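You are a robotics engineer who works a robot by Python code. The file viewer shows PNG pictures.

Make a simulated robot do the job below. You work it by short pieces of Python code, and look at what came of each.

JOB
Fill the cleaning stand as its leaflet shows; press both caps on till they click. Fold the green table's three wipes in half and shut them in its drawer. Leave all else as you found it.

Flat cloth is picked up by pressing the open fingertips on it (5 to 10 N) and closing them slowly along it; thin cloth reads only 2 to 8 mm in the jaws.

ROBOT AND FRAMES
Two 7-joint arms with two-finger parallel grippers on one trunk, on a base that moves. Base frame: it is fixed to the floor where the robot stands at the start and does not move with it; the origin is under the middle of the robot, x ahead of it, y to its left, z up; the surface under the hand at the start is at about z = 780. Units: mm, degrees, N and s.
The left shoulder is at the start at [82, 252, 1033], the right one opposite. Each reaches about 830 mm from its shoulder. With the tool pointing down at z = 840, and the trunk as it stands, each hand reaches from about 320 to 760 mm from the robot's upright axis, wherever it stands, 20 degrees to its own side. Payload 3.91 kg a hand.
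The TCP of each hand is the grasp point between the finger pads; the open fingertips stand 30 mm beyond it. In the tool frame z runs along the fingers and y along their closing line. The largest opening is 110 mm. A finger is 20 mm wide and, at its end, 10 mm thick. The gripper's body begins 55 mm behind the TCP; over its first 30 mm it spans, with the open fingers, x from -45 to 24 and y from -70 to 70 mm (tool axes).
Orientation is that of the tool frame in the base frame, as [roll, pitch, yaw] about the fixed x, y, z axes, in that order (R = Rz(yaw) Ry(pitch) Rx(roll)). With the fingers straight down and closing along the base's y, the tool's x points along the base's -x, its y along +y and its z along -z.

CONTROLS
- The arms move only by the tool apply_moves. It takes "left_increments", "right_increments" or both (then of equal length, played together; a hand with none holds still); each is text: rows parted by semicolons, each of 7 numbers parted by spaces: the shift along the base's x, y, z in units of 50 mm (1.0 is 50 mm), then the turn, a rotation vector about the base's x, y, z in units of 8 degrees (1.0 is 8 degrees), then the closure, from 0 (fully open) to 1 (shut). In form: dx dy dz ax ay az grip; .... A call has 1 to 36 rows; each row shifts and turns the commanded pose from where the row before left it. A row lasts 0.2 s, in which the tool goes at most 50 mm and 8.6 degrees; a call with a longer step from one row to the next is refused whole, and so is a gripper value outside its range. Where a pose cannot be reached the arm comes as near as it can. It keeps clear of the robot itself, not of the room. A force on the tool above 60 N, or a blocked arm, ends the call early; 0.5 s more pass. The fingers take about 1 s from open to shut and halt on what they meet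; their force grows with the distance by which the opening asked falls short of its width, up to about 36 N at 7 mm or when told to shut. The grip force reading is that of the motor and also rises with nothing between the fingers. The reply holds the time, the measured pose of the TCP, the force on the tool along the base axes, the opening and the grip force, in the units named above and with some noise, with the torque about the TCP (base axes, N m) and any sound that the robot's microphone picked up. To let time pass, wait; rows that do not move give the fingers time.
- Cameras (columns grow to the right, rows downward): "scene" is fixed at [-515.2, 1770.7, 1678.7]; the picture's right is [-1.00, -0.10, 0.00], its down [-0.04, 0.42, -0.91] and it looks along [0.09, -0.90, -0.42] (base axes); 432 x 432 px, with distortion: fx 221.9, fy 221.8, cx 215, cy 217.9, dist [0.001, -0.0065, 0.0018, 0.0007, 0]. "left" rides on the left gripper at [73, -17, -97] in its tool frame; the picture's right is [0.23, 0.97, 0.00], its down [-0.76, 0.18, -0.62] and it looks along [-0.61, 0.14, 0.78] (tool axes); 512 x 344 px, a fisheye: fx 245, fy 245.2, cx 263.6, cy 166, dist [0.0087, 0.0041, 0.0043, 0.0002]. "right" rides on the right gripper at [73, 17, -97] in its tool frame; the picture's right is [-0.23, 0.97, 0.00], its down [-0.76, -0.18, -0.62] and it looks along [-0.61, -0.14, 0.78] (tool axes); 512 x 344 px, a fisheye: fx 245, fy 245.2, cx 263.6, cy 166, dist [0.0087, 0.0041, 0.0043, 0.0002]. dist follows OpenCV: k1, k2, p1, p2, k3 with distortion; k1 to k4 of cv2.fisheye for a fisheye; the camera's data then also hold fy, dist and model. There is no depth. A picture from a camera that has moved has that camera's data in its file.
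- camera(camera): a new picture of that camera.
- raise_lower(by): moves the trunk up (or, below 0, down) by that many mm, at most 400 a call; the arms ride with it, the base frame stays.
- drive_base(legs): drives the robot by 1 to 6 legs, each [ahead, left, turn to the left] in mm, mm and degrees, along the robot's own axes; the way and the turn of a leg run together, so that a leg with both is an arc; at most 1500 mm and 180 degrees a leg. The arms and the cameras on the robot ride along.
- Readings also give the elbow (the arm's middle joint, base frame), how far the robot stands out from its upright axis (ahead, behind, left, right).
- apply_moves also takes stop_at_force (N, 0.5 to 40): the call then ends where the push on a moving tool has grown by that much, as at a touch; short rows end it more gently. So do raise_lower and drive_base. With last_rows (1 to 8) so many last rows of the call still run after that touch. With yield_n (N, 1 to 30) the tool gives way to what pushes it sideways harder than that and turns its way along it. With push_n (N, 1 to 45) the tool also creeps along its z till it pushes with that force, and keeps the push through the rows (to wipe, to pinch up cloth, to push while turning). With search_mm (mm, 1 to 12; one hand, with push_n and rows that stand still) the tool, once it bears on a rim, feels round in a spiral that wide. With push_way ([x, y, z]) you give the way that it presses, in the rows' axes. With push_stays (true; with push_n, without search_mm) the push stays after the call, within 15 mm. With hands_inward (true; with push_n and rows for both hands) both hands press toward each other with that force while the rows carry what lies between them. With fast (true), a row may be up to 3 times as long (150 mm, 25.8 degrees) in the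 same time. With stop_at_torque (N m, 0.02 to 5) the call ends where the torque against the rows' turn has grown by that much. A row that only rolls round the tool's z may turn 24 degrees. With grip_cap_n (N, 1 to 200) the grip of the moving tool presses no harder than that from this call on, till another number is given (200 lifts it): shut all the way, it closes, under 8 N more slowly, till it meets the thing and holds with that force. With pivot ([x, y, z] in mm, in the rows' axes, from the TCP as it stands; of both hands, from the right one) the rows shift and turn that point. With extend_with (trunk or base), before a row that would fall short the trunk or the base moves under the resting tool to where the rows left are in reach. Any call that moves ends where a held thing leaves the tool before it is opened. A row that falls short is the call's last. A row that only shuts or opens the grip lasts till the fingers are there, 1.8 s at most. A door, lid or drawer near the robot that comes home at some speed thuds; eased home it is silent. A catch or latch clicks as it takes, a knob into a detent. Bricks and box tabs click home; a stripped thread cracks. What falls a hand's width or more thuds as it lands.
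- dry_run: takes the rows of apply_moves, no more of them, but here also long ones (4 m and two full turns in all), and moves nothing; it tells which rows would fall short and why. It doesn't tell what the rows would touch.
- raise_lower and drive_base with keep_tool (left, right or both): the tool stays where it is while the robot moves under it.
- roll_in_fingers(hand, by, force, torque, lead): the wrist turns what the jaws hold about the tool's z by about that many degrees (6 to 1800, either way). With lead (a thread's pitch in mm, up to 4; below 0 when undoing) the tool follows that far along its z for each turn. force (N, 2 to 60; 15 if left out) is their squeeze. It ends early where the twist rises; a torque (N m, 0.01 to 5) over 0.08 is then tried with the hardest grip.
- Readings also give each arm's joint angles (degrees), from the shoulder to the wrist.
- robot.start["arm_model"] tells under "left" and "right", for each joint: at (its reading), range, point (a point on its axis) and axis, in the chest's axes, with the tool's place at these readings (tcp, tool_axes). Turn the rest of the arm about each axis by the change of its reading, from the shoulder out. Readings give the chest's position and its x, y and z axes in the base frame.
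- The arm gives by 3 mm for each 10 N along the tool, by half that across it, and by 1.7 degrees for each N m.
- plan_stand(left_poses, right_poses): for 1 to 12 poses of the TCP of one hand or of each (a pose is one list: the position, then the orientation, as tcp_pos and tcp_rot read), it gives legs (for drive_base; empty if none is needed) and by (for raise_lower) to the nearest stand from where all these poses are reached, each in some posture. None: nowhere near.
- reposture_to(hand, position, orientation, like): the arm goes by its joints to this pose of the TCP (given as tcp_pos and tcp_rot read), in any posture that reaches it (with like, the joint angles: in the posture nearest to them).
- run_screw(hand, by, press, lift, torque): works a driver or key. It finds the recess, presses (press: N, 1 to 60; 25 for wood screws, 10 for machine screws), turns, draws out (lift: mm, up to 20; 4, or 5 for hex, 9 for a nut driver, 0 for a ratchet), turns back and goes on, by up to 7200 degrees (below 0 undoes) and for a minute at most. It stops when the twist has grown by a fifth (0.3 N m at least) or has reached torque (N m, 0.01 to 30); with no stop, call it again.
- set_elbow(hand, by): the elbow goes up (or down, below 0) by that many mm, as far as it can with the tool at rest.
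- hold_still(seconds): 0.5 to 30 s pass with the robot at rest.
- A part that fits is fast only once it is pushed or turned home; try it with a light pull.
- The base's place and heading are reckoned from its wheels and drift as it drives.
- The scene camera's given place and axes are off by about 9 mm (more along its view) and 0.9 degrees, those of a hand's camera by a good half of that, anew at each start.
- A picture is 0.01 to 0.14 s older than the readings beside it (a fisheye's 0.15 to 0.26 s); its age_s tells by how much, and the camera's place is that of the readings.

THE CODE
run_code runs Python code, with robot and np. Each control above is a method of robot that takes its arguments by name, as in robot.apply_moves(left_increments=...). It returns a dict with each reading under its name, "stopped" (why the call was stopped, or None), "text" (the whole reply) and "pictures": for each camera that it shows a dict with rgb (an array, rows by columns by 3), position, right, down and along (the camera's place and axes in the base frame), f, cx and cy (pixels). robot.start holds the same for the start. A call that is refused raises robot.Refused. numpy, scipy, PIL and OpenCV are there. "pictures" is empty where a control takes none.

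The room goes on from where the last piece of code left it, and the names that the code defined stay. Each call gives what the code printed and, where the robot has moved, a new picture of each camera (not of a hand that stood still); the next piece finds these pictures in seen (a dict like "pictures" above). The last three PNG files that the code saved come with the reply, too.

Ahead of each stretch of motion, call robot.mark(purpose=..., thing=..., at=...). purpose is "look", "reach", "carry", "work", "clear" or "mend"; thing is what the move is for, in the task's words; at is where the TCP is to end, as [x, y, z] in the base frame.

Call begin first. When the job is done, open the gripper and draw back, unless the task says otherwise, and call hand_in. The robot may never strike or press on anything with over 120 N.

Request:
begin()

```text
The code runs in /workdir/runs/start0.
clock: 0.0
left_tcp_pos: [448.9, 373.8, 1003.9]
left_tcp_rot: [-179.9, -0.1, -179.9]
left_contact_force: [0.0, 0.0, 0.0]
left_moment: [0.0, 0.0, 0.0]
left_finger_gap: 110.0
left_grasp_force: 0.1
left_joint angles: [157.0, 68.4, -101.4, 109.4, 108.1, -104.3, 42.2]
left_elbow: [210.9, 550.9, 1109.2]
right_tcp_pos: [428.9, -49.7, 1030.0]
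right_tcp_rot: [-180.0, -0.2, -179.7]
right_contact_force: [0.0, 0.0, 0.0]
right_moment: [0.0, 0.0, 0.0]
right_finger_gap: 110.0
right_grasp_force: 0.2
right_joint angles: [148.1, 21.8, -85.1, 103.5, -64.6, 97.8, -95.9]
right_elbow: [372.9, -347.9, 1166.0]
trunk travel left (down, up): [-294.0, 221.0]
robot x, y, heading: [0.2, -2.4, 0.2]
stands out: [500.0, 320.0, 620.0, 400.0]
chest position: [65.1, -0.1, 1043.9]
chest axes: [[0.8295, 0.0, -0.5585], [0.0, 1.0, 0.0], [0.5585, 0.0, 0.8295]]
at 0 s; pictures: scene, right, left
```

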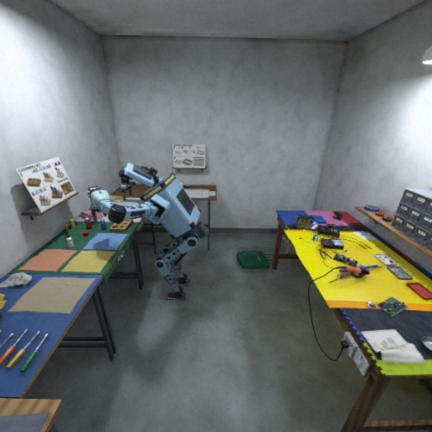

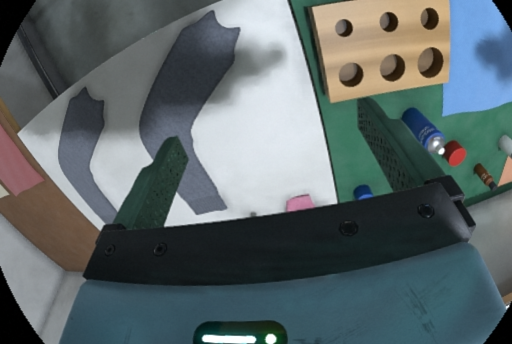

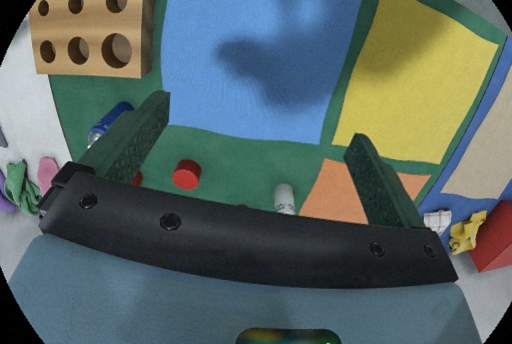

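```python
from PIL import Image
import cv2, json
print(robot.start.keys())
P=robot.start['pictures']
for k,v in P.items():
    print(k,{a:(b if a!='rgb' else b.shape) for a,b in v.items()})
def save(img,name,s=2,box=None):
    im=Image.fromarray(img)
    if box: im=im.crop(box)
    im=im.resize((int(im.width*s),int(im.height*s)),Image.LANCZOS)
    im.save(name)
save(P['scene']['rgb'],'a.png',5,(0,130,230,330))
save(P['left']['rgb'],'b.png',2.5)
save(P['right']['rgb'],'c.png',2.5)
print(robot.start['arm_model'])
print(robot.start['text'])
```

```text
dict_keys(['stopped', 'text', 'clock', 'left_tcp_pos', 'left_tcp_rot', 'left_contact_force', 'left_moment', 'left_finger_gap', 'left_grasp_force', 'left_joint angles', 'left_elbow', 'right_tcp_pos', 'right_tcp_rot', 'right_contact_force', 'right_moment', 'right_finger_gap', 'right_grasp_force', 'right_joint angles', 'right_elbow', 'trunk travel left (down, up)', 'robot x, y, heading', 'stands out', 'chest position', 'chest axes', 'pictures', 'arm_model'])
scene {'position': array([-515.2, 1770.7, 1678.7]), 'right': array([-0.9954, -0.0958,  0.    ]), 'down': array([-0.0404,  0.4198, -0.9067]), 'along': array([ 0.0869, -0.9026, -0.4217]), 'f': 221.9, 'cx': 215.0, 'cy': 217.9, 'fy': 221.8, 'dist': array([ 0.001 , -0.0065,  0.0018,  0.0007,  0.    ]), 'model': 'radial', 'age_s': 0.127, 'rgb': (432, 432, 3)}
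right {'position': array([ 356.8,  -31.7, 1128. ]), 'right': array([ 0.222 ,  0.975 , -0.0019]), 'down': array([ 0.7632, -0.1725,  0.6227]), 'along': array([ 0.6068, -0.1397, -0.7825]), 'f': 245.0, 'cx': 263.6, 'cy': 166.0, 'fy': 245.2, 'dist': array([0.0087, 0.0041, 0.0043, 0.0002]), 'model': 'fisheye', 'age_s': 0.163, 'rgb': (344, 512, 3)}
left {'position': array([ 376.2,  355.5, 1102.1]), 'right': array([-0.2293,  0.9733, -0.0023]), 'down': array([0.7611, 0.1808, 0.6228]), 'along': array([ 0.6066,  0.141 , -0.7823]), 'f': 245.0, 'cx': 263.6, 'cy': 166.0, 'fy': 245.2, 'dist': array([0.0087, 0.0041, 0.0043, 0.0002]), 'model': 'fisheye', 'age_s': 0.188, 'rgb': (344, 512, 3)}
{'left': {'at': [156.95, 68.38, -101.36, 109.37, 108.11, -104.25, 42.16], 'range': [[-66.0, 170.0], [-23.0, 147.0], [-147.0, 147.0], [2.0, 144.0], [-164.0, 164.0], [-115.0, 115.0], [-172.0, 172.0]], 'point': [[20.0, 182.0, 0.0], [20.0, 252.0, 0.0], [34.4, 344.8, 33.9], [84.1, 550.5, 135.7], [138.8, 509.4, 212.4], [234.8, 373.8, 339.0], [265.4, 373.7, 293.4]], 'axis': [[0.0, -1.0, 0.0], [-0.9202, 0.0, 0.3915], [-0.1443, -0.9296, -0.3391], [0.8305, 0.0726, -0.5523], [-0.4597, 0.6492, -0.606], [-0.5571, -0.7422, -0.3725], [-0.5571, 0.0014, 0.8304]], 'slides': [False, False, False, False, False, False, False], 'tcp': [340.7, 373.6, 181.2], 'tool_axes': [[-0.8304, -0.0014, -0.5571], [-0.0004, 1.0, -0.002], [0.5571, -0.0014, -0.8304]]}, 'right': {'at': [148.14, 21.83, -85.13, 103.45, -64.56, 97.79, -95.92], 'range': [[-66.0, 170.0], [-23.0, 147.0], [-147.0, 147.0], [2.0, 144.0], [-164.0, 164.0], [-115.0, 115.0], [-172.0, 172.0]], 'point': [[20.0, -182.0, 0.0], [20.0, -252.0, 0.0], [68.9, -289.1, 78.7], [186.8, -348.0, 273.2], [202.5, -255.5, 315.0], [203.8, -49.5, 349.8], [234.4, -49.5, 304.1]], 'axis': [[0.0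, -1.0, 0.0], [0.8493, 0.0, -0.5279], [0.49, -0.3719, 0.7884], [-0.8629, -0.0789, 0.4991], [0.006, 0.9861, 0.1663], [-0.827, 0.0984, -0.5536], [0.5562, -0.0008, -0.831]], 'slides': [False, False, False, False, False, False, False], 'tcp': [309.5, -49.7, 191.9], 'tool_axes': [[-0.831, -0.0047, -0.5562], [-0.0034, 1.0, -0.0033], [0.5562, -0.0008, -0.831]]}}
clock: 0.0
left_tcp_pos: [448.9, 373.8, 1003.9]
left_tcp_rot: [-179.9, -0.1, -179.9]
left_contact_force: [0.0, 0.0, 0.0]
left_moment: [0.0, 0.0, 0.0]
left_finger_gap: 110.0
left_grasp_force: 0.1
left_joint angles: [157.0, 68.4, -101.4, 109.4, 108.1, -104.3, 42.2]
left_elbow: [210.9, 550.9, 1109.2]
right_tcp_pos: [428.9, -49.7, 1030.0]
right_tcp_rot: [-180.0, -0.2, -179.7]
right_contact_force: [0.0, 0.0, 0.0]
right_moment: [0.0, 0.0, 0.0]
right_finger_gap: 110.0
right_grasp_force: 0.2
right_joint angles: [148.1, 21.8, -85.1, 103.5, -64.6, 97.8, -95.9]
right_elbow: [372.9, -347.9, 1166.0]
trunk travel left (down, up): [-294.0, 221.0]
robot x, y, heading: [0.2, -2.4, 0.2]
stands out: [500.0, 320.0, 620.0, 400.0]
chest position: [65.1, -0.1, 1043.9]
chest axes: [[0.8295, 0.0, -0.5585], [0.0, 1.0, 0.0], [0.5585, 0.0, 0.8295]]
at 0 s; pictures: a.png, b.png, c.png
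```

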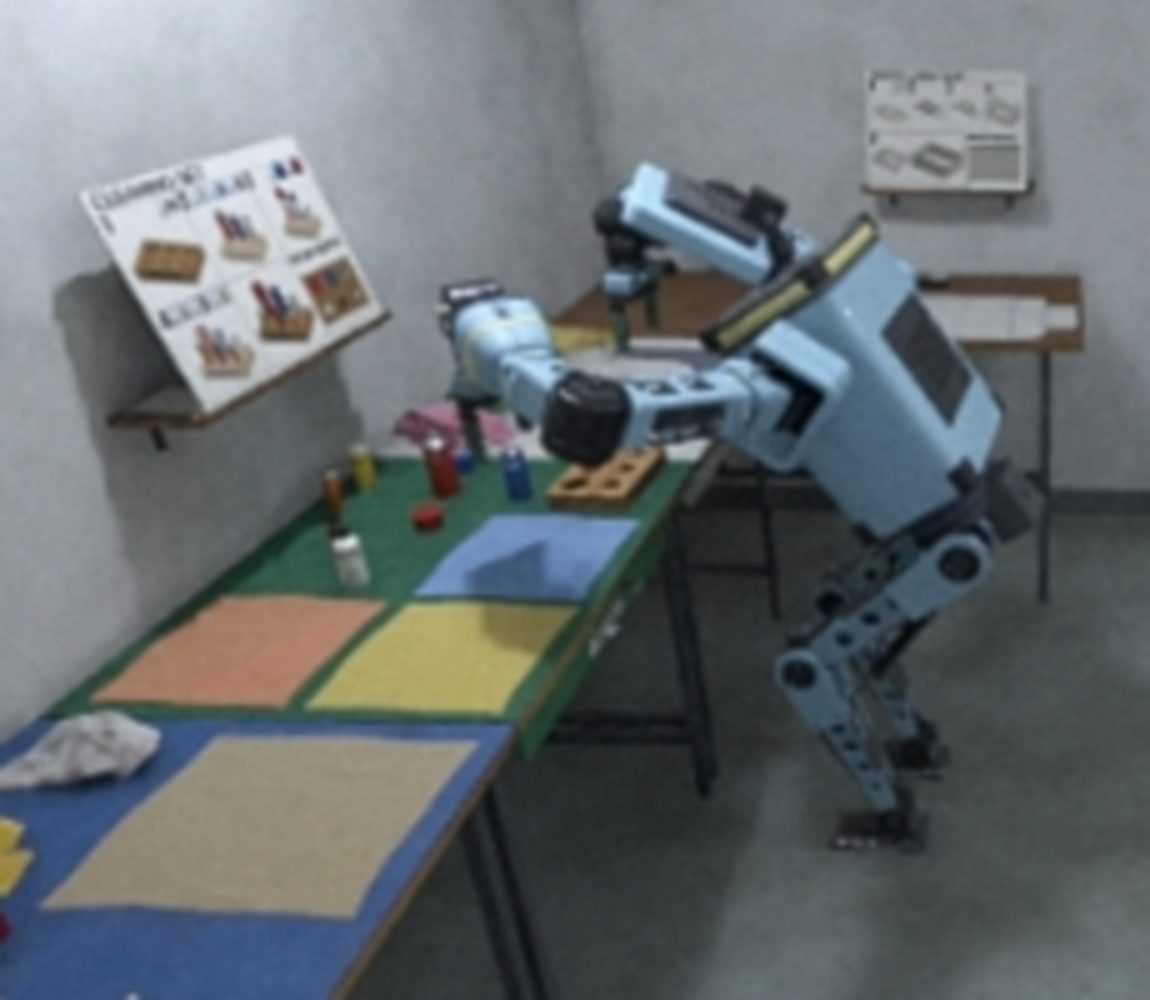

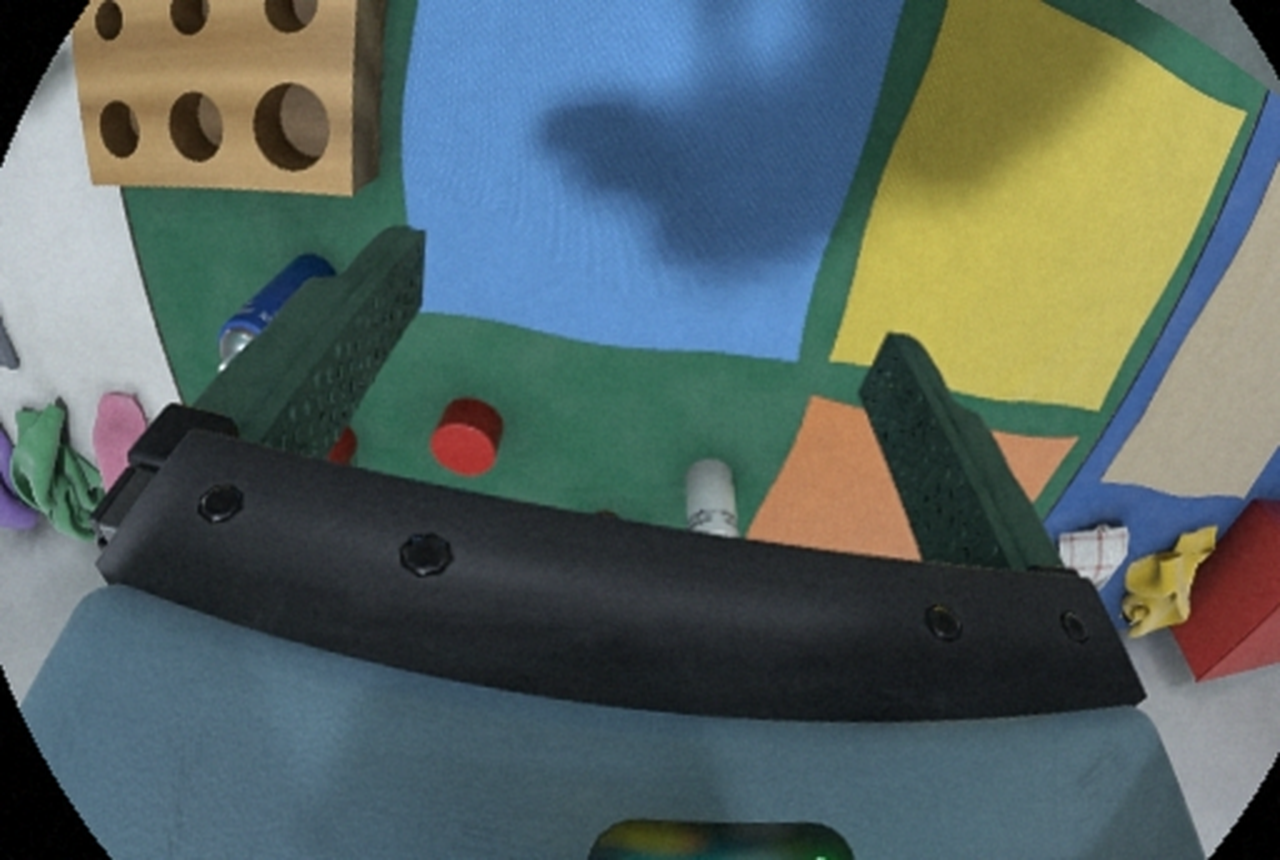

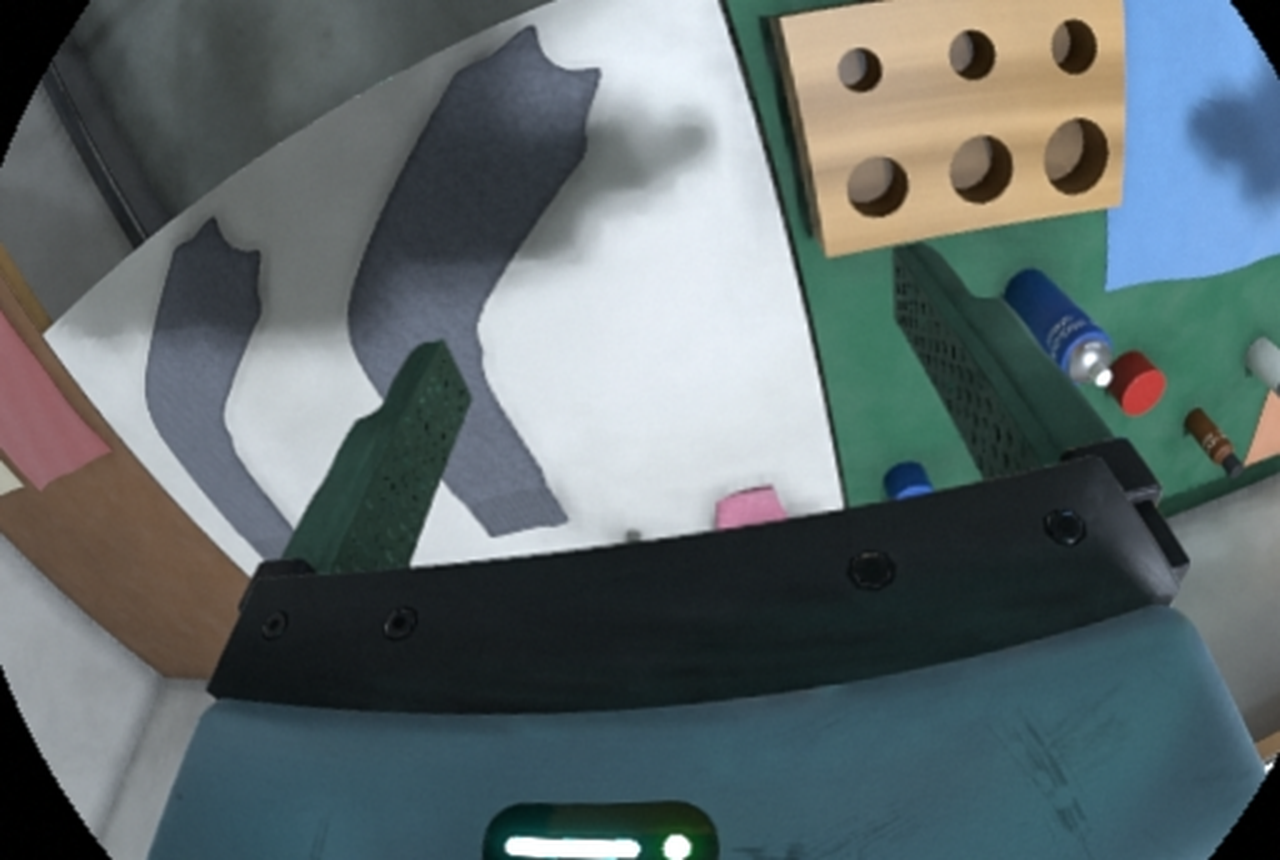

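```python
from scipy.spatial.transform import Rotation as Rot
def ray(pic,u,v):
    K=np.array([[pic['f'],0,pic['cx']],[0,pic['fy'],pic['cy']],[0,0,1.]])
    pt=np.array([[[u,v]]],float)
    if pic['model']=='fisheye':
        xd=(u-pic['cx'])/pic['f']; yd=(v-pic['cy'])/pic['fy']
        td=np.hypot(xd,yd); k=pic['dist']; t=td
        for i in range(20):
            f=t*(1+k[0]*t**2+k[1]*t**4+k[2]*t**6+k[3]*t**8)-td
            df=1+3*k[0]*t**2+5*k[1]*t**4+7*k[2]*t**6+9*k[3]*t**8
            t-=f/df
        s=np.sin(t)/max(td,1e-9)
        d=np.array([xd*s,yd*s,np.cos(t)])
    else:
        x,y=cv2.undistortPoints(pt,K,np.array(pic['dist']))[0,0]
        d=np.array([x,y,1.])
    w=d[0]*pic['right']+d[1]*pic['down']+d[2]*pic['along']
    return w/np.linalg.norm(w)
def proj(pic,p):
    p=np.atleast_2d(np.array(p,float))-pic['position']
    x=p@pic['right'];y=p@pic['down'];z=p@pic['along']
    if pic['model']=='fisheye':
        r=np.hypot(x,y); t=np.arctan2(r,z); k=pic['dist']
        td=t*(1+k[0]*t**2+k[1]*t**4+k[2]*t**6+k[3]*t**8)
        s=td/np.maximum(r,1e-9)
        out=np.stack([pic['cx']+pic['f']*x*s,pic['cy']+pic['fy']*y*s],1)
    else:
        a=x/z;b=y/z;r2=a*a+b*b;k1,k2,p1,p2,k3=pic['dist']
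        g=1+k1*r2+k2*r2**2+k3*r2**3
        out=np.stack([pic['cx']+pic['f']*(a*g+2*p1*a*b+p2*(r2+2*a*a)),pic['cy']+pic['fy']*(b*g+p1*(r2+2*b*b)+2*p2*a*b)],1)
    return out
def onz(pic,u,v,z=780):
    d=ray(pic,u,v); t=(z-pic['position'][2])/d[2]
    return pic['position']+t*d
def onplane(pic,u,v,p0,n):
    d=ray(pic,u,v); n=np.array(n,float); t=(np.array(p0)-pic['position'])@n/(d@n)
    return pic['position']+t*d
def tri(obs):
    A=np.zeros((3,3));b=np.zeros(3)
    for pic,u,v in obs:
        d=ray(pic,u,v);M=np.eye(3)-np.outer(d,d);A+=M;b+=M@pic['position']
    p=np.linalg.solve(A,b)
    res=[float(np.linalg.norm(np.cross(p-pic['position'],ray(pic,u,v)))) for pic,u,v in obs]
    return p.round(1),np.round(res,1)
def ortho(pic,x0,x1,y0,y1,z=780,s=1.0,grid=50,img=None):
    # top view: up = +x, left = +y
    xs=np.arange(x1,x0,-1/s); ys=np.arange(y1,y0,-1/s)
    X,Y=np.meshgrid(xs,ys,indexing='ij')
    pts=np.stack([X.ravel(),Y.ravel(),np.full(X.size,z)],1)
    uv=proj(pic,pts).astype(np.float32)
    im=cv2.remap(pic['rgb'] if img is None else img,uv[:,0].reshape(X.shape),uv[:,1].reshape(X.shape),cv2.INTER_CUBIC)
    im=np.ascontiguousarray(im)
    if grid:
        ov=im.copy()
        for x in range(int(np.ceil(x0/grid)*grid),int(x1)+1,grid):
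            r=int(round((x1-x)*s)); cv2.line(ov,(0,r),(im.shape[1],r),(255,255,255),1)
        for y in range(int(np.ceil(y0/grid)*grid),int(y1)+1,grid):
            c=int(round((y1-y)*s)); cv2.line(ov,(c,0),(c,im.shape[0]),(255,255,255),1)
        im=cv2.addWeighted(ov,0.3,im,0.7,0)
        for x in range(int(np.ceil(x0/grid)*grid),int(x1)+1,grid):
            r=int(round((x1-x)*s)); cv2.putText(im,str(x),(2,r-2),0,0.4,(255,0,255),1)
        for y in range(int(np.ceil(y0/grid)*grid),int(y1)+1,grid):
            c=int(round((y1-y)*s)); cv2.putText(im,str(y),(c+2,12),0,0.4,(255,0,255),1)
    return im
def avg(cam,n=10):
    ims=[]
    for i in range(n):
        p=robot.camera(camera=cam)['pictures'][cam]; ims.append(p['rgb'].astype(float))
    p=dict(p); p['rgb']=np.clip(np.mean(ims,0),0,255).astype(np.uint8); return p
S0=avg('scene',12)
save(S0['rgb'],'a.png',12,(10,150,90,225))
Image.fromarray(ortho(S0,200,1000,-300,1300,s=0.9,grid=100)).save('b.png')
Image.fromarray(np.vstack([ortho(P['left'],250,900,-200,1100,s=1,grid=100),ortho(P['right'],250,900,-200,1100,s=1,grid=100)])).save('c.png')
```

```text
at 0 s; pictures: a.png, b.png, c.png
```

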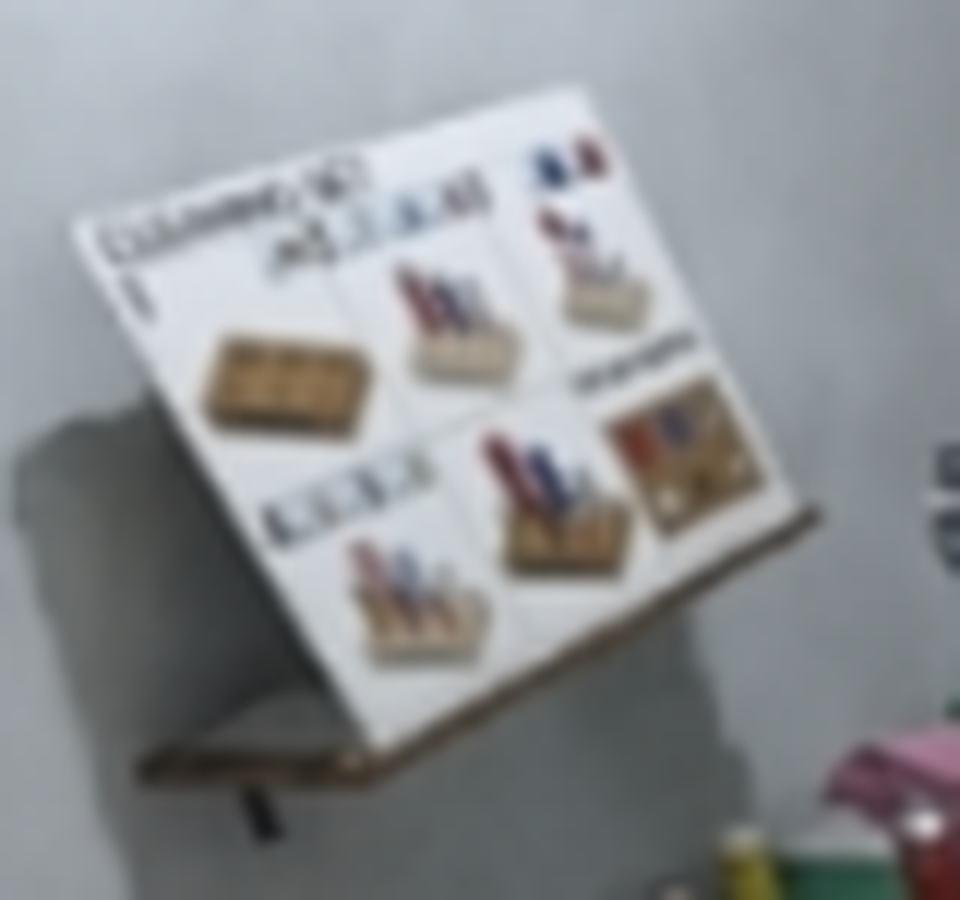

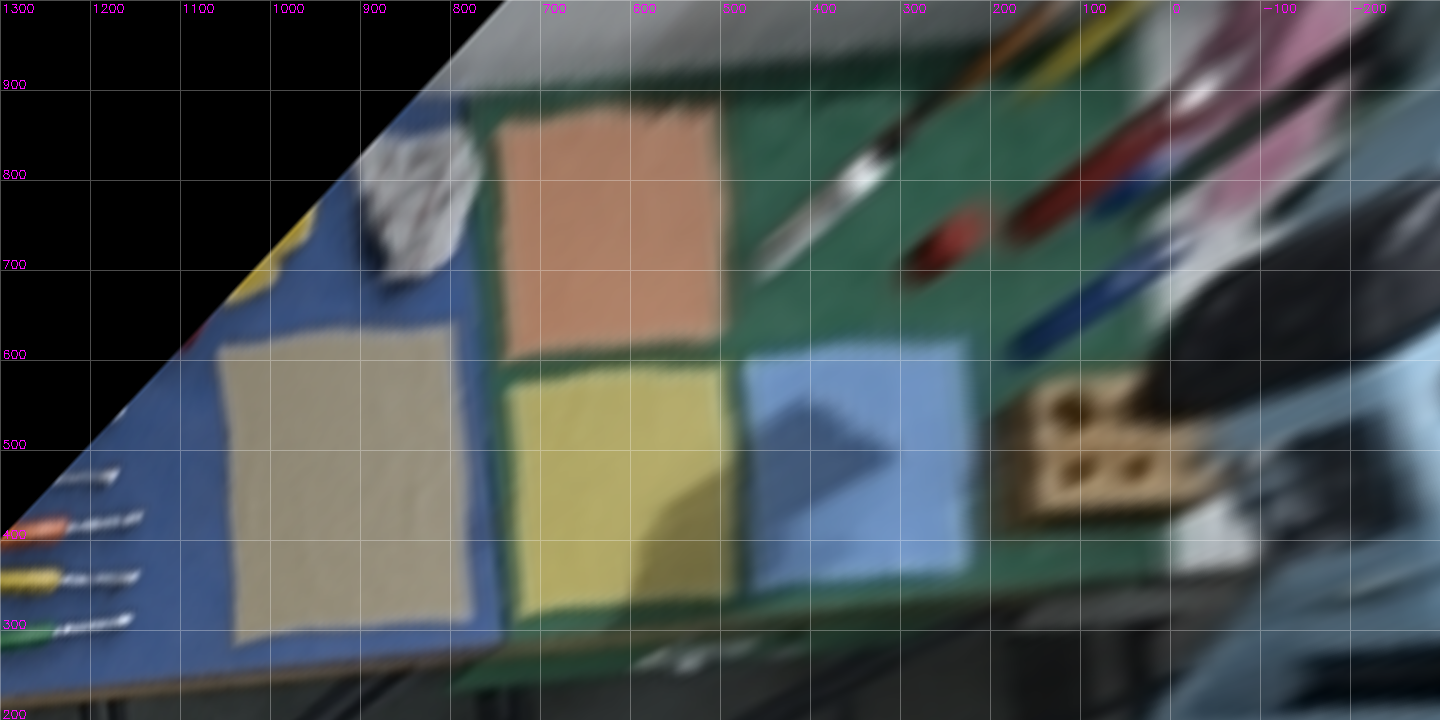

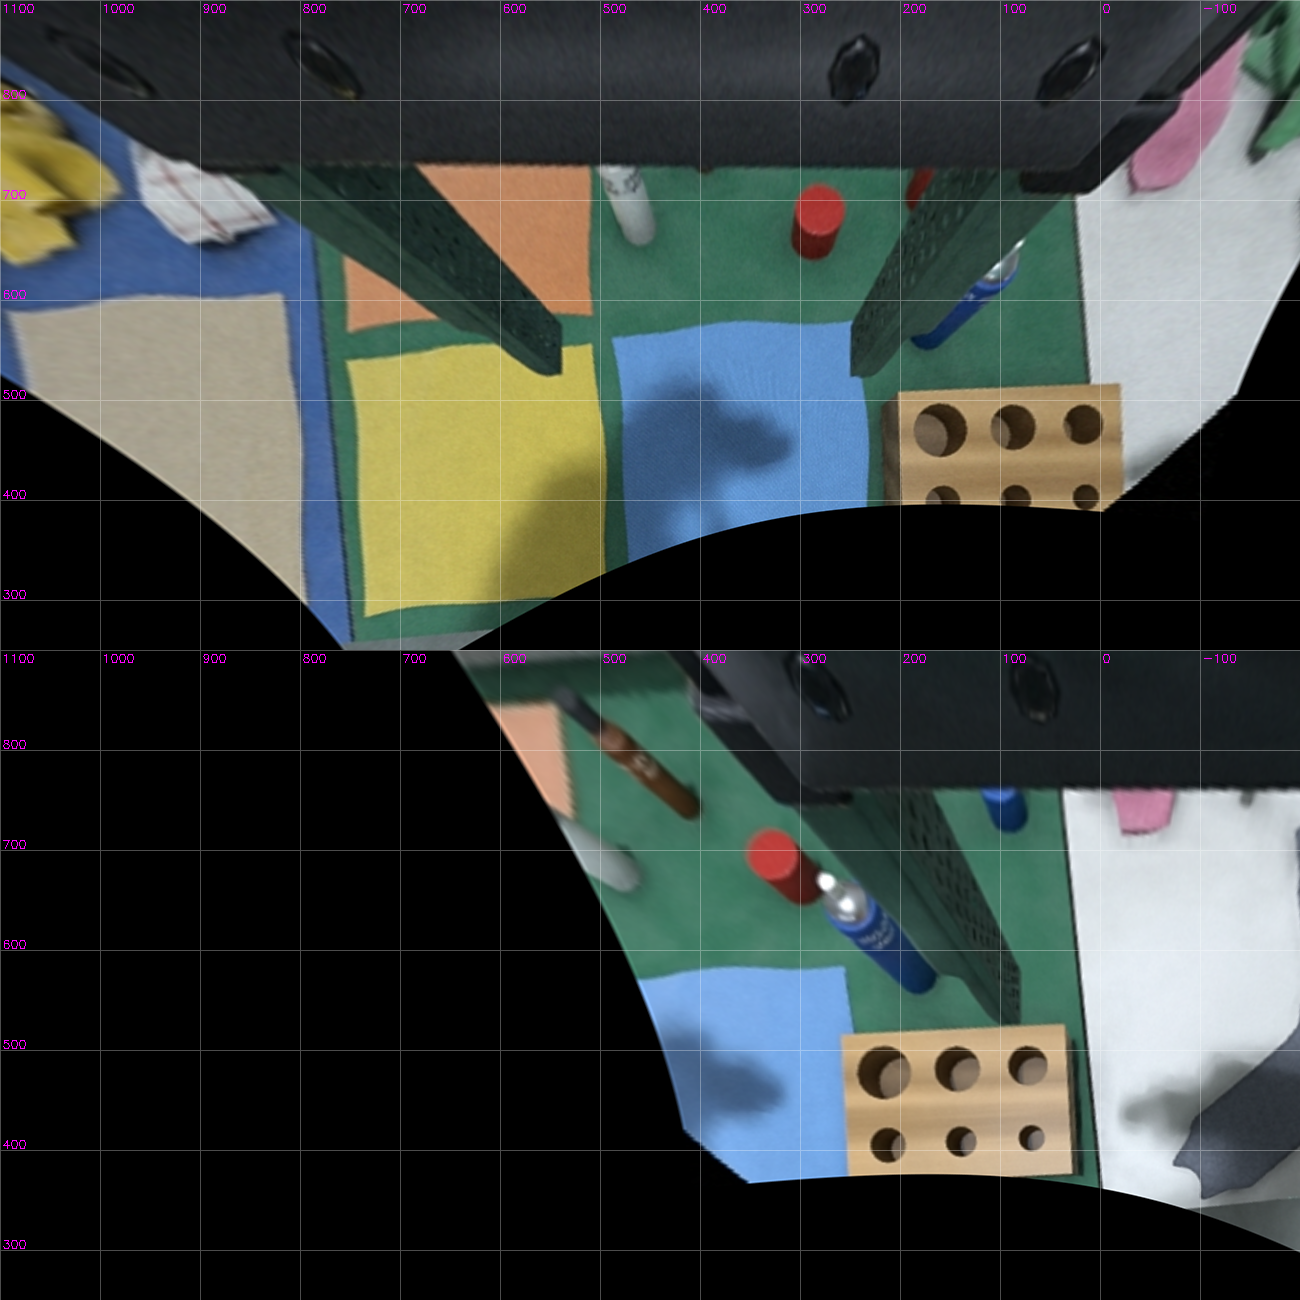

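```python
cs={'TL':(16.1,168.0),'TR':(58.3,156.8),'BR':(76.5,191.7),'BL':(40.8,212.3),'shelf_wall':(21.5,214),'shelf_front':(41.5,214)}
for k,(u,v) in cs.items():
    print(k,[onplane(S0,u,v,[x,0,0],[1,0,0]).round() for x in (700,750,800,850,900,950)])
save(S0['rgb'],'a.png',10,(50,205,150,290))
save(S0['rgb'],'b.png',3)
```

```text
TL [array([ 700.,  656., 1416.]), array([ 750.,  611., 1405.]), array([ 800.,  565., 1394.]), array([ 850.,  519., 1383.]), array([ 900.,  473., 1373.]), array([ 950.,  427., 1362.])]
TR [array([ 700.,  333., 1422.]), array([ 750.,  274., 1411.]), array([ 800.,  215., 1400.]), array([ 850.,  156., 1390.]), array([ 900.,   96., 1379.]), array([ 950.,   37., 1369.])]
BR [array([ 700.,  253., 1145.]), array([ 750.,  190., 1123.]), array([ 800.,  128., 1101.]), array([ 850.,   65., 1079.]), array([ 900.,    3., 1057.]), array([ 950.,  -60., 1035.])]
BL [array([ 700.,  603., 1125.]), array([ 750.,  555., 1102.]), array([ 800.,  507., 1079.]), array([ 850.,  459., 1056.]), array([ 900.,  411., 1033.]), array([ 950.,  363., 1011.])]
shelf_wall [array([ 700.,  724., 1167.]), array([ 750.,  681., 1146.]), array([ 800.,  638., 1125.]), array([ 850.,  595., 1104.]), array([ 900.,  552., 1083.]), array([ 950.,  509., 1061.])]
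shelf_front [array([ 700.,  602., 1113.]), array([ 750.,  554., 1089.]), array([ 800.,  506., 1066.]), array([ 850.,  458., 1043.]), array([ 900.,  410., 1019.]), array([950., 362., 996.])]
at 0 s; pictures: a.png, b.png
```

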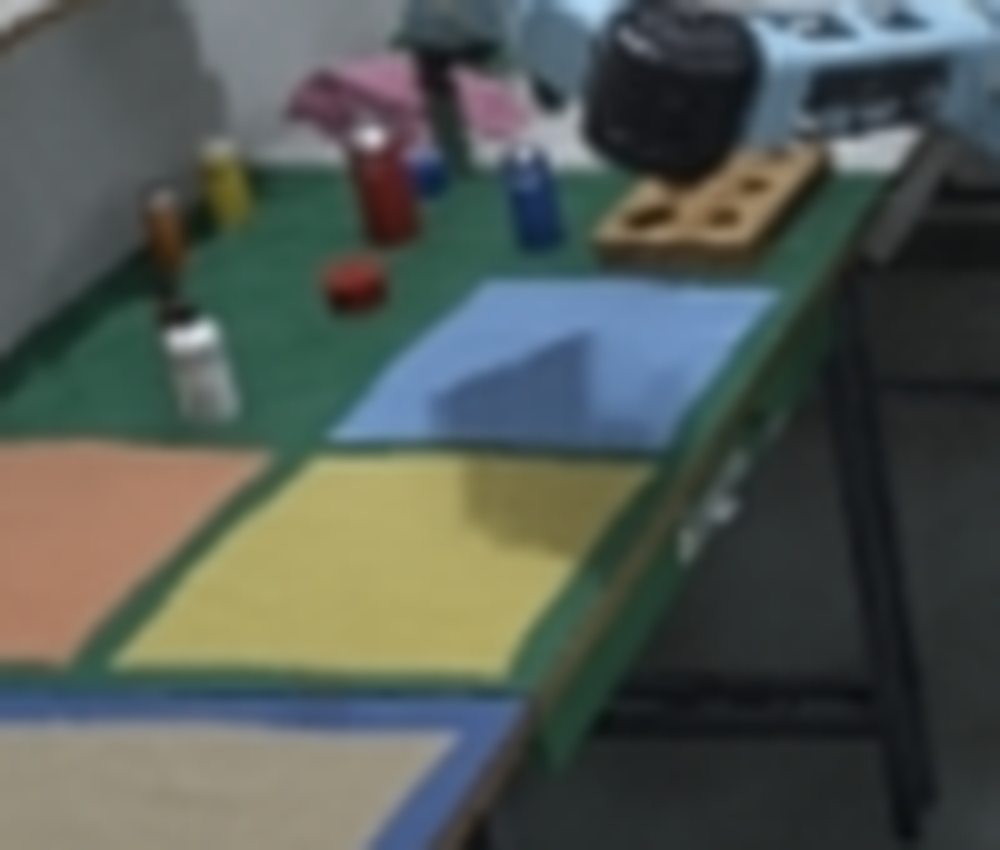

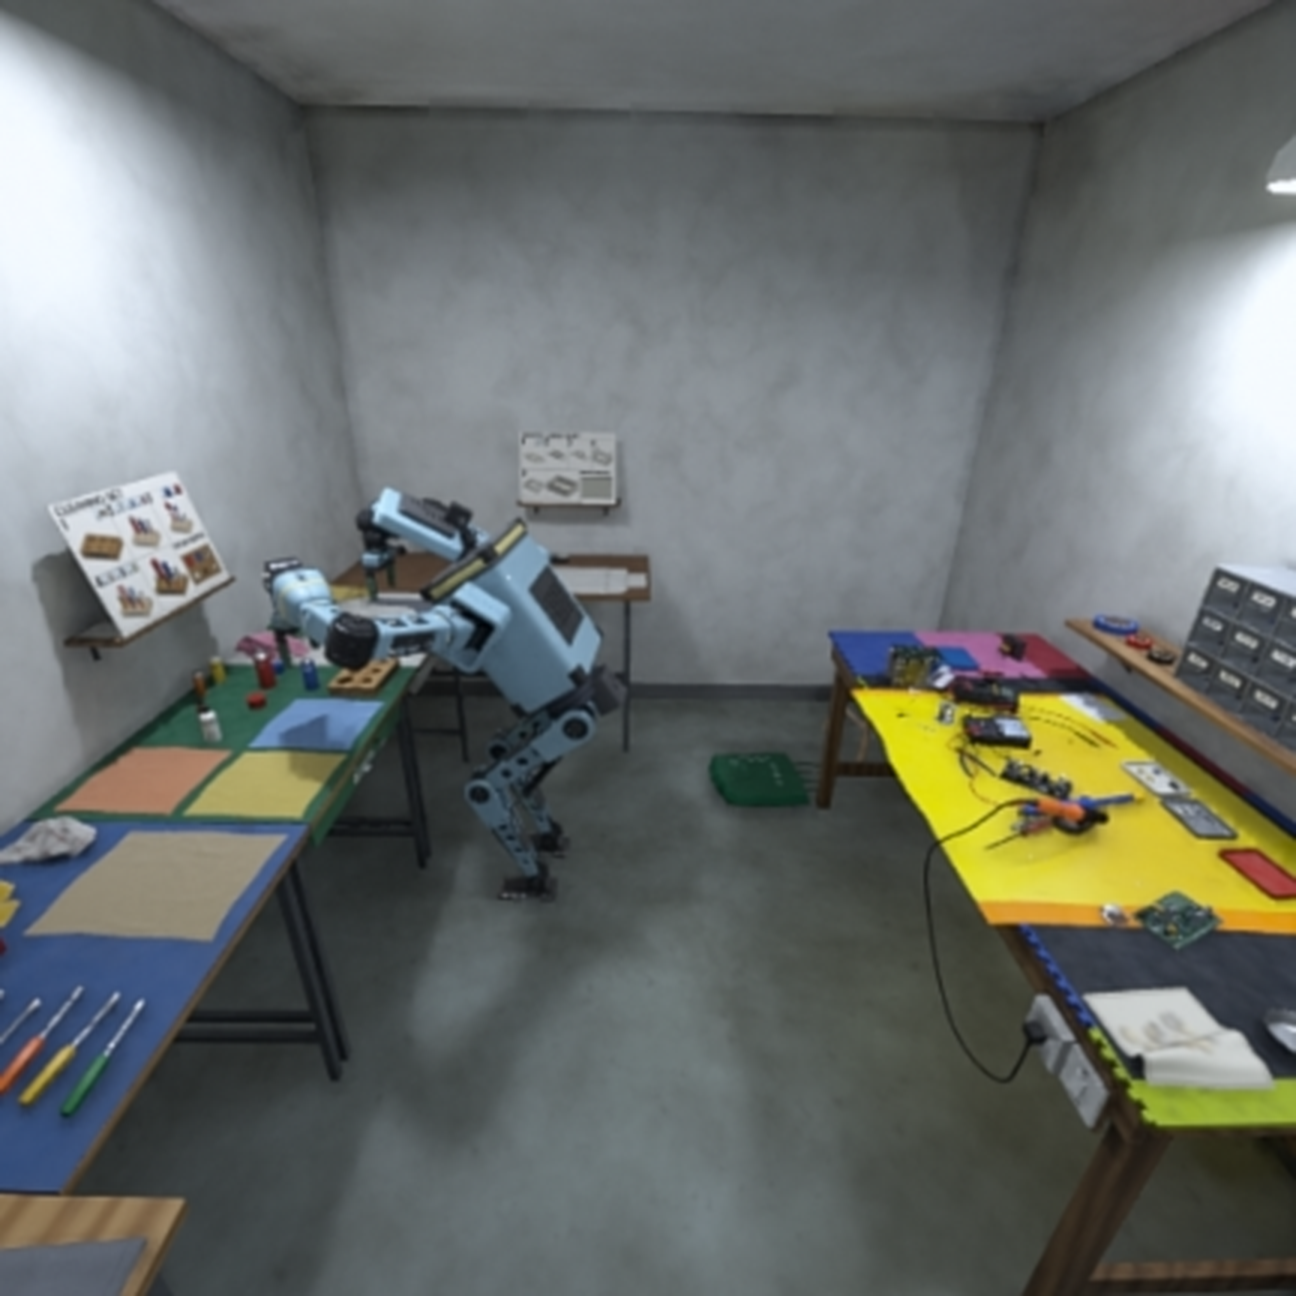

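```python
from scipy.spatial.transform import Slerp
ST={'r':robot.start}
R0=Rot.from_matrix(np.diag([-1.,1,-1]))
def RT(yaw=0,tilt=0,roll=0):
    # fingers down, rolled about their own axis by roll, tilted forward by tilt, then turned about z by yaw
    return Rot.from_euler('z',yaw,degrees=True)*Rot.from_euler('y',-tilt,degrees=True)*Rot.from_euler('z',roll,degrees=True)*R0
def pose(h):
    r=ST['r']; return np.array(r[h+'_tcp_pos'],float),Rot.from_euler('xyz',r[h+'_tcp_rot'],degrees=True)
GR={'left':0.0,'right':0.0}
def g(mm): return float(np.clip(1-mm/110,0,1))
def plan(h,wps,v=42,w=7.5,blend=25,ease=True,n=None,start=None):
    p0,r0=start if start else pose(h)
    Ps=[p0];Rs=[r0];Gs=[GR[h]]
    for wp in wps:
        Ps.append(np.array(wp[0],float) if wp[0] is not None else Ps[-1])
        Rs.append(wp[1] if len(wp)>1 and wp[1] is not None else Rs[-1])
        Gs.append(wp[2] if len(wp)>2 and wp[2] is not None else Gs[-1])
    T=[0]
    for i in range(1,len(Ps)):
        vv=wps[i-1][3] if len(wps[i-1])>3 else v
        T.append(T[-1]+max(np.linalg.norm(Ps[i]-Ps[i-1])/vv,np.degrees((Rs[i]*Rs[i-1].inv()).magnitude())/w,1e-3))
    T=np.array(T);Ps=np.array(Ps);sl=Slerp(T,Rot.concatenate(Rs))
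    def pos(t): return np.array([np.interp(t,T,Ps[:,k]) for k in range(3)]).T
    N=int(np.ceil(T[-1]+(1.0 if ease else 0)-1e-6)); N=max(N,1)
    if n: N=max(n,N)
    wts=np.ones(N)
    if ease and N>=3: wts[0]=wts[-1]=0.5
    ts=np.concatenate([[0],np.cumsum(wts)])/wts.sum()*T[-1]; ts[-1]=T[-1]
    pp=pos(ts)
    if blend and len(Ps)>2 and N>3:
        q=pp.copy()
        d=0.25*(pp[:-2]+pp[2:]-2*pp[1:-1]); nn=np.linalg.norm(d,axis=1,keepdims=True)
        q[1:-1]+=d*np.minimum(1,blend/np.maximum(nn,1e-9)); pp=q
    rr=sl(np.clip(ts,0,T[-1])); gg=np.interp(ts,T,Gs)
    rows=[]
    for i in range(1,N+1):
        rows.append(list((pp[i]-pp[i-1])/50)+list(np.degrees((rr[i]*rr[i-1].inv()).as_rotvec())/8)+[gg[i]])
    return rows
def txt(rows): return '; '.join(' '.join('%.4f'%x for x in r) for r in rows)
def rep(r,hs=('left','right')):
    ST['r']={**ST['r'],**r}
    first=[l for l in r['text'].split('\n') if not any(l.startswith(k) for k in ('clock','left_','right_','trunk travel','robot x','stands out','chest'))]
    print('t=%.1f'%r['clock'],'stopped:',r['stopped'],'|',' '.join(first))
    for h in hs:
        print(' ',h,r[h+'_tcp_pos'],r[h+'_tcp_rot'],'F',r[h+'_contact_force'],'M',r[h+'_moment'],'gap',r[h+'_finger_gap'],'gf',r[h+'_grasp_force'],'elb',r[h+'_elbow'],'J',r[h+'_joint angles'])
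    return r
def run(h,rows,**kw):
    r=robot.apply_moves(**{h+'_increments':txt(rows)},**kw); GR[h]=rows[-1][6]
    return rep(r,(h,))
def go(h,wps,v=42,w=7.5,hold=0,blend=25,ease=True,n=None,**kw):
    rows=plan(h,wps,v,w,blend,ease,n)
    rows+= [[0,0,0,0,0,0,rows[-1][6]]]*hold
    return run(h,rows,**kw)
def go2(wl,wr,v=42,w=7.5,hold=0,ease=True,blend=25,**kw):
    n=max(len(plan('left',wl,v,w,ease=ease)),len(plan('right',wr,v,w,ease=ease)))
    a=plan('left',wl,v,w,n=n,ease=ease,blend=blend);b=plan('right',wr,v,w,n=n,ease=ease,blend=blend)
    a+=[[0,0,0,0,0,0,a[-1][6]]]*hold;b+=[[0,0,0,0,0,0,b[-1][6]]]*hold
    r=robot.apply_moves(left_increments=txt(a),right_increments=txt(b),**kw);GR['left']=a[-1][6];GR['right']=b[-1][6]
    return rep(r)
def dry(h,wps,**kw):
    rows=plan(h,wps,**kw)
    if len(rows)>36:
        rows=plan(h,wps,v=120,w=20)
    r=robot.dry_run(**{h+'_increments':txt(rows)}); print(h,len(rows),r['text']); return r
def cam(h): return robot.camera(camera=h)['pictures'][h]
dry('left',[([520,350,1090],RT(0,28)),([590,350,1270],RT(0,62))])
```

```text
left 10 every row is in reach
at 0 s; pictures: scene
```

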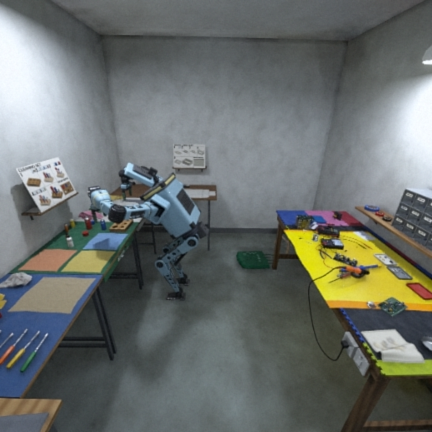

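```python
robot.mark(purpose='look',thing="the cleaning stand's leaflet",at=[590,350,1270])
r=go('left',[([530,350,1070],RT(0,22))])
L1=avg('left',4)
r=go('left',[([590,350,1270],RT(0,62))])
L2=avg('left',8)
save(L1['rgb'],'a.png',2.6)
save(L2['rgb'],'b.png',3)
```

```text
t=1.3 stopped: None | left joints allow a turn about the tool's z of: [210.0, -130.0]
  left [530.7, 349.8, 1070.3] [179.9, 21.9, -179.8] F [1.1, 0.1, 1.0] M [0.0, 0.2, 0.0] gap 110.0 gf 0.0 elb [243.1, 531.1, 1122.1] J [152.5, 61.7, -88.8, 103.2, 94.6, -96.2, 42.0]
t=3.2 stopped: None | left joints allow a turn about the tool's z of: [210.0, -140.0]
  left [589.0, 350.3, 1269.8] [179.7, 62.2, 179.5] F [2.4, -1.0, 3.2] M [0.08, 0.55, 0.12] gap 110.0 gf 0.1 elb [264.1, 509.1, 1144.9] J [152.5, 55.0, -68.5, 94.1, 71.0, -84.5, 36.2]
at 3 s; pictures: scene, left, a.png, b.png
```

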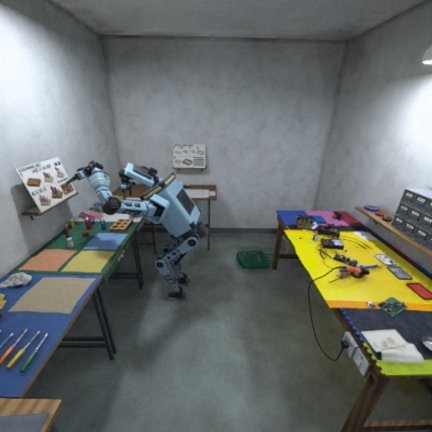

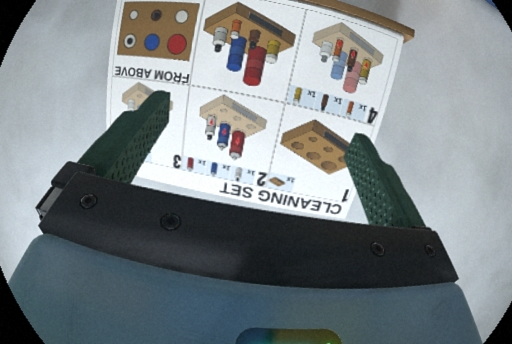

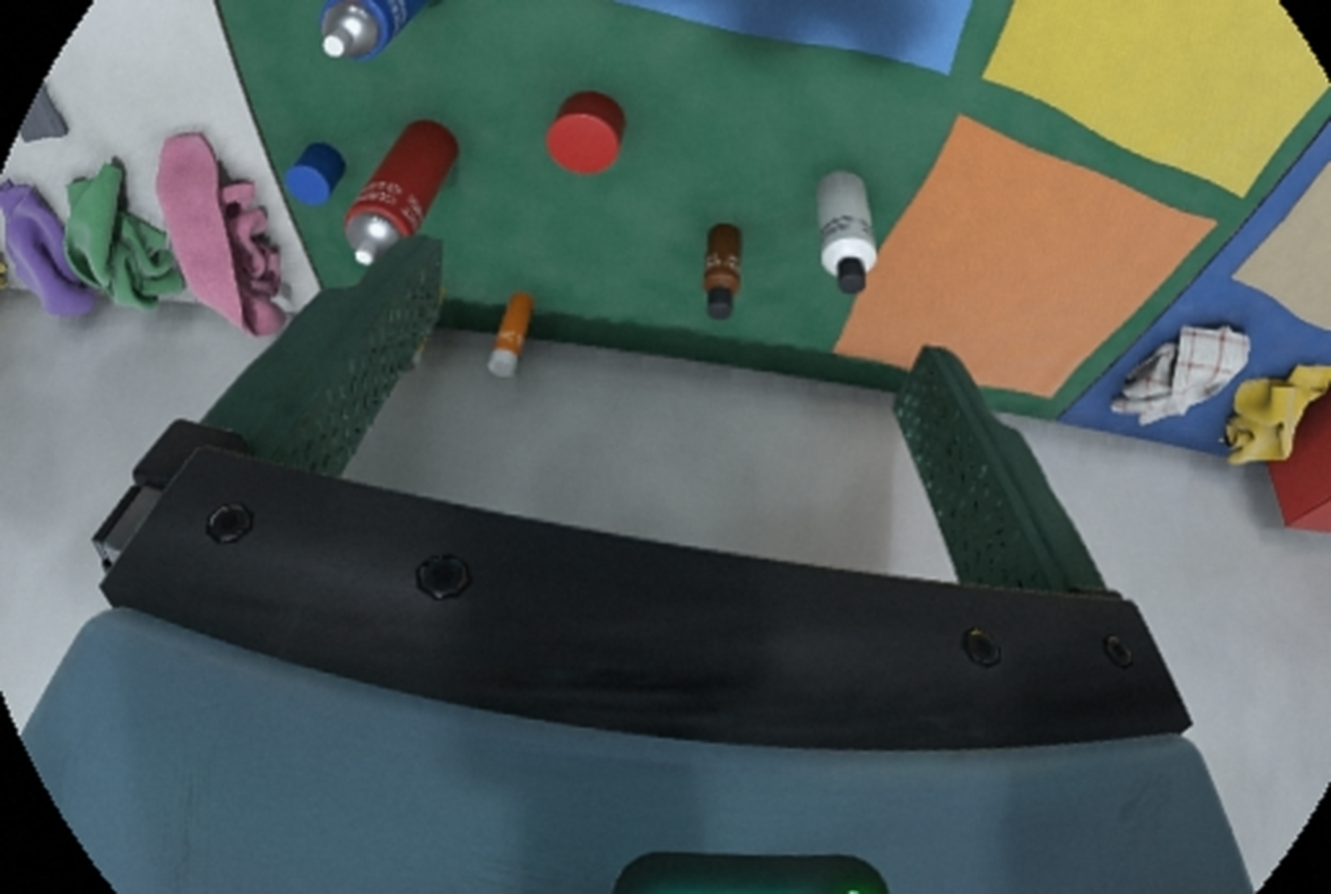

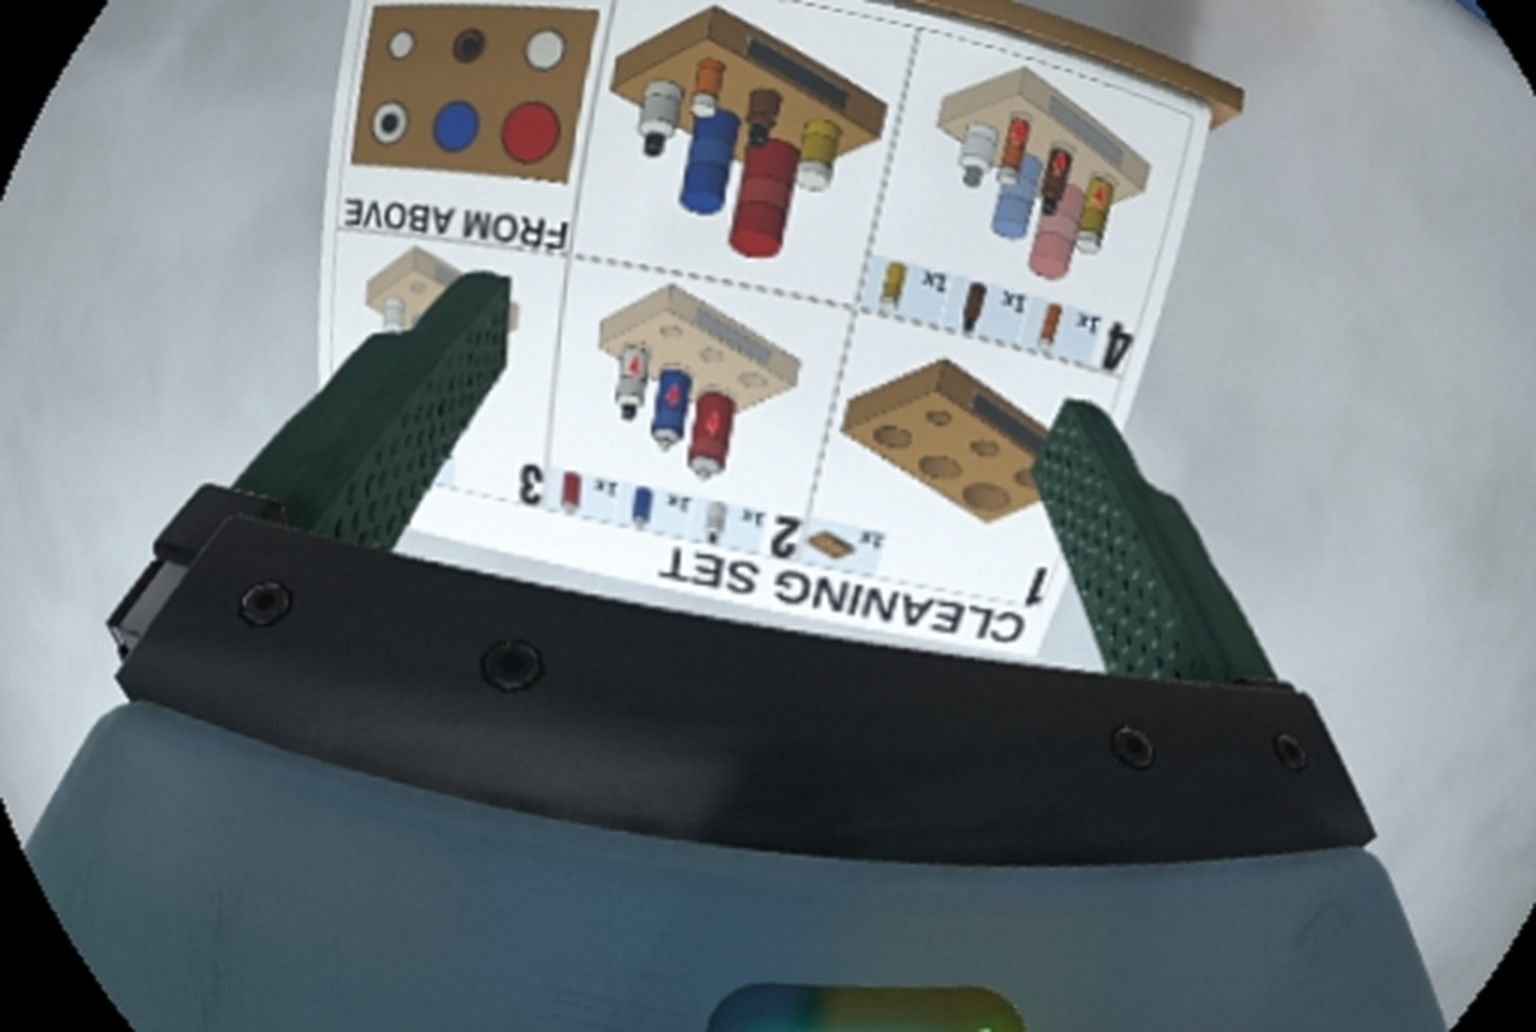

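```python
L0=P['left'];Rr0=P['right']
def zoom(pic,box,s,name,step=10,pts=None,rot=False):
    im=Image.fromarray(pic['rgb']).crop(box); im=np.array(im.resize((int(im.width*s),int(im.height*s)),Image.BICUBIC))
    if step:
        for u in range(int(np.ceil(box[0]/step)*step),box[2],step):
            c=int((u+0.5-box[0])*s); cv2.line(im,(c,0),(c,8),(255,0,255),1); cv2.putText(im,str(u),(c-12,20),0,0.4,(255,0,255),1)
        for v in range(int(np.ceil(box[1]/step)*step),box[3],step):
            c=int((v+0.5-box[1])*s); cv2.line(im,(0,c),(8,c),(255,0,255),1); cv2.putText(im,str(v),(10,c+4),0,0.4,(255,0,255),1)
    if pts is not None:
        for u,v in proj(pic,pts):
            cv2.circle(im,(int((u+0.5-box[0])*s),int((v+0.5-box[1])*s)),1,(0,255,255),-1)
    if name: Image.fromarray(im).save(name)
    return im
save(L2['rgb'][::-1,::-1].copy(),'a.png',4,(90,120,420,344))
zoom(L1,(90,0,360,160),5.5,'b.png')
zoom(Rr0,(290,0,512,220),5.5,'c.png')
```

```text
at 3 s; pictures: a.png, b.png, c.png
```

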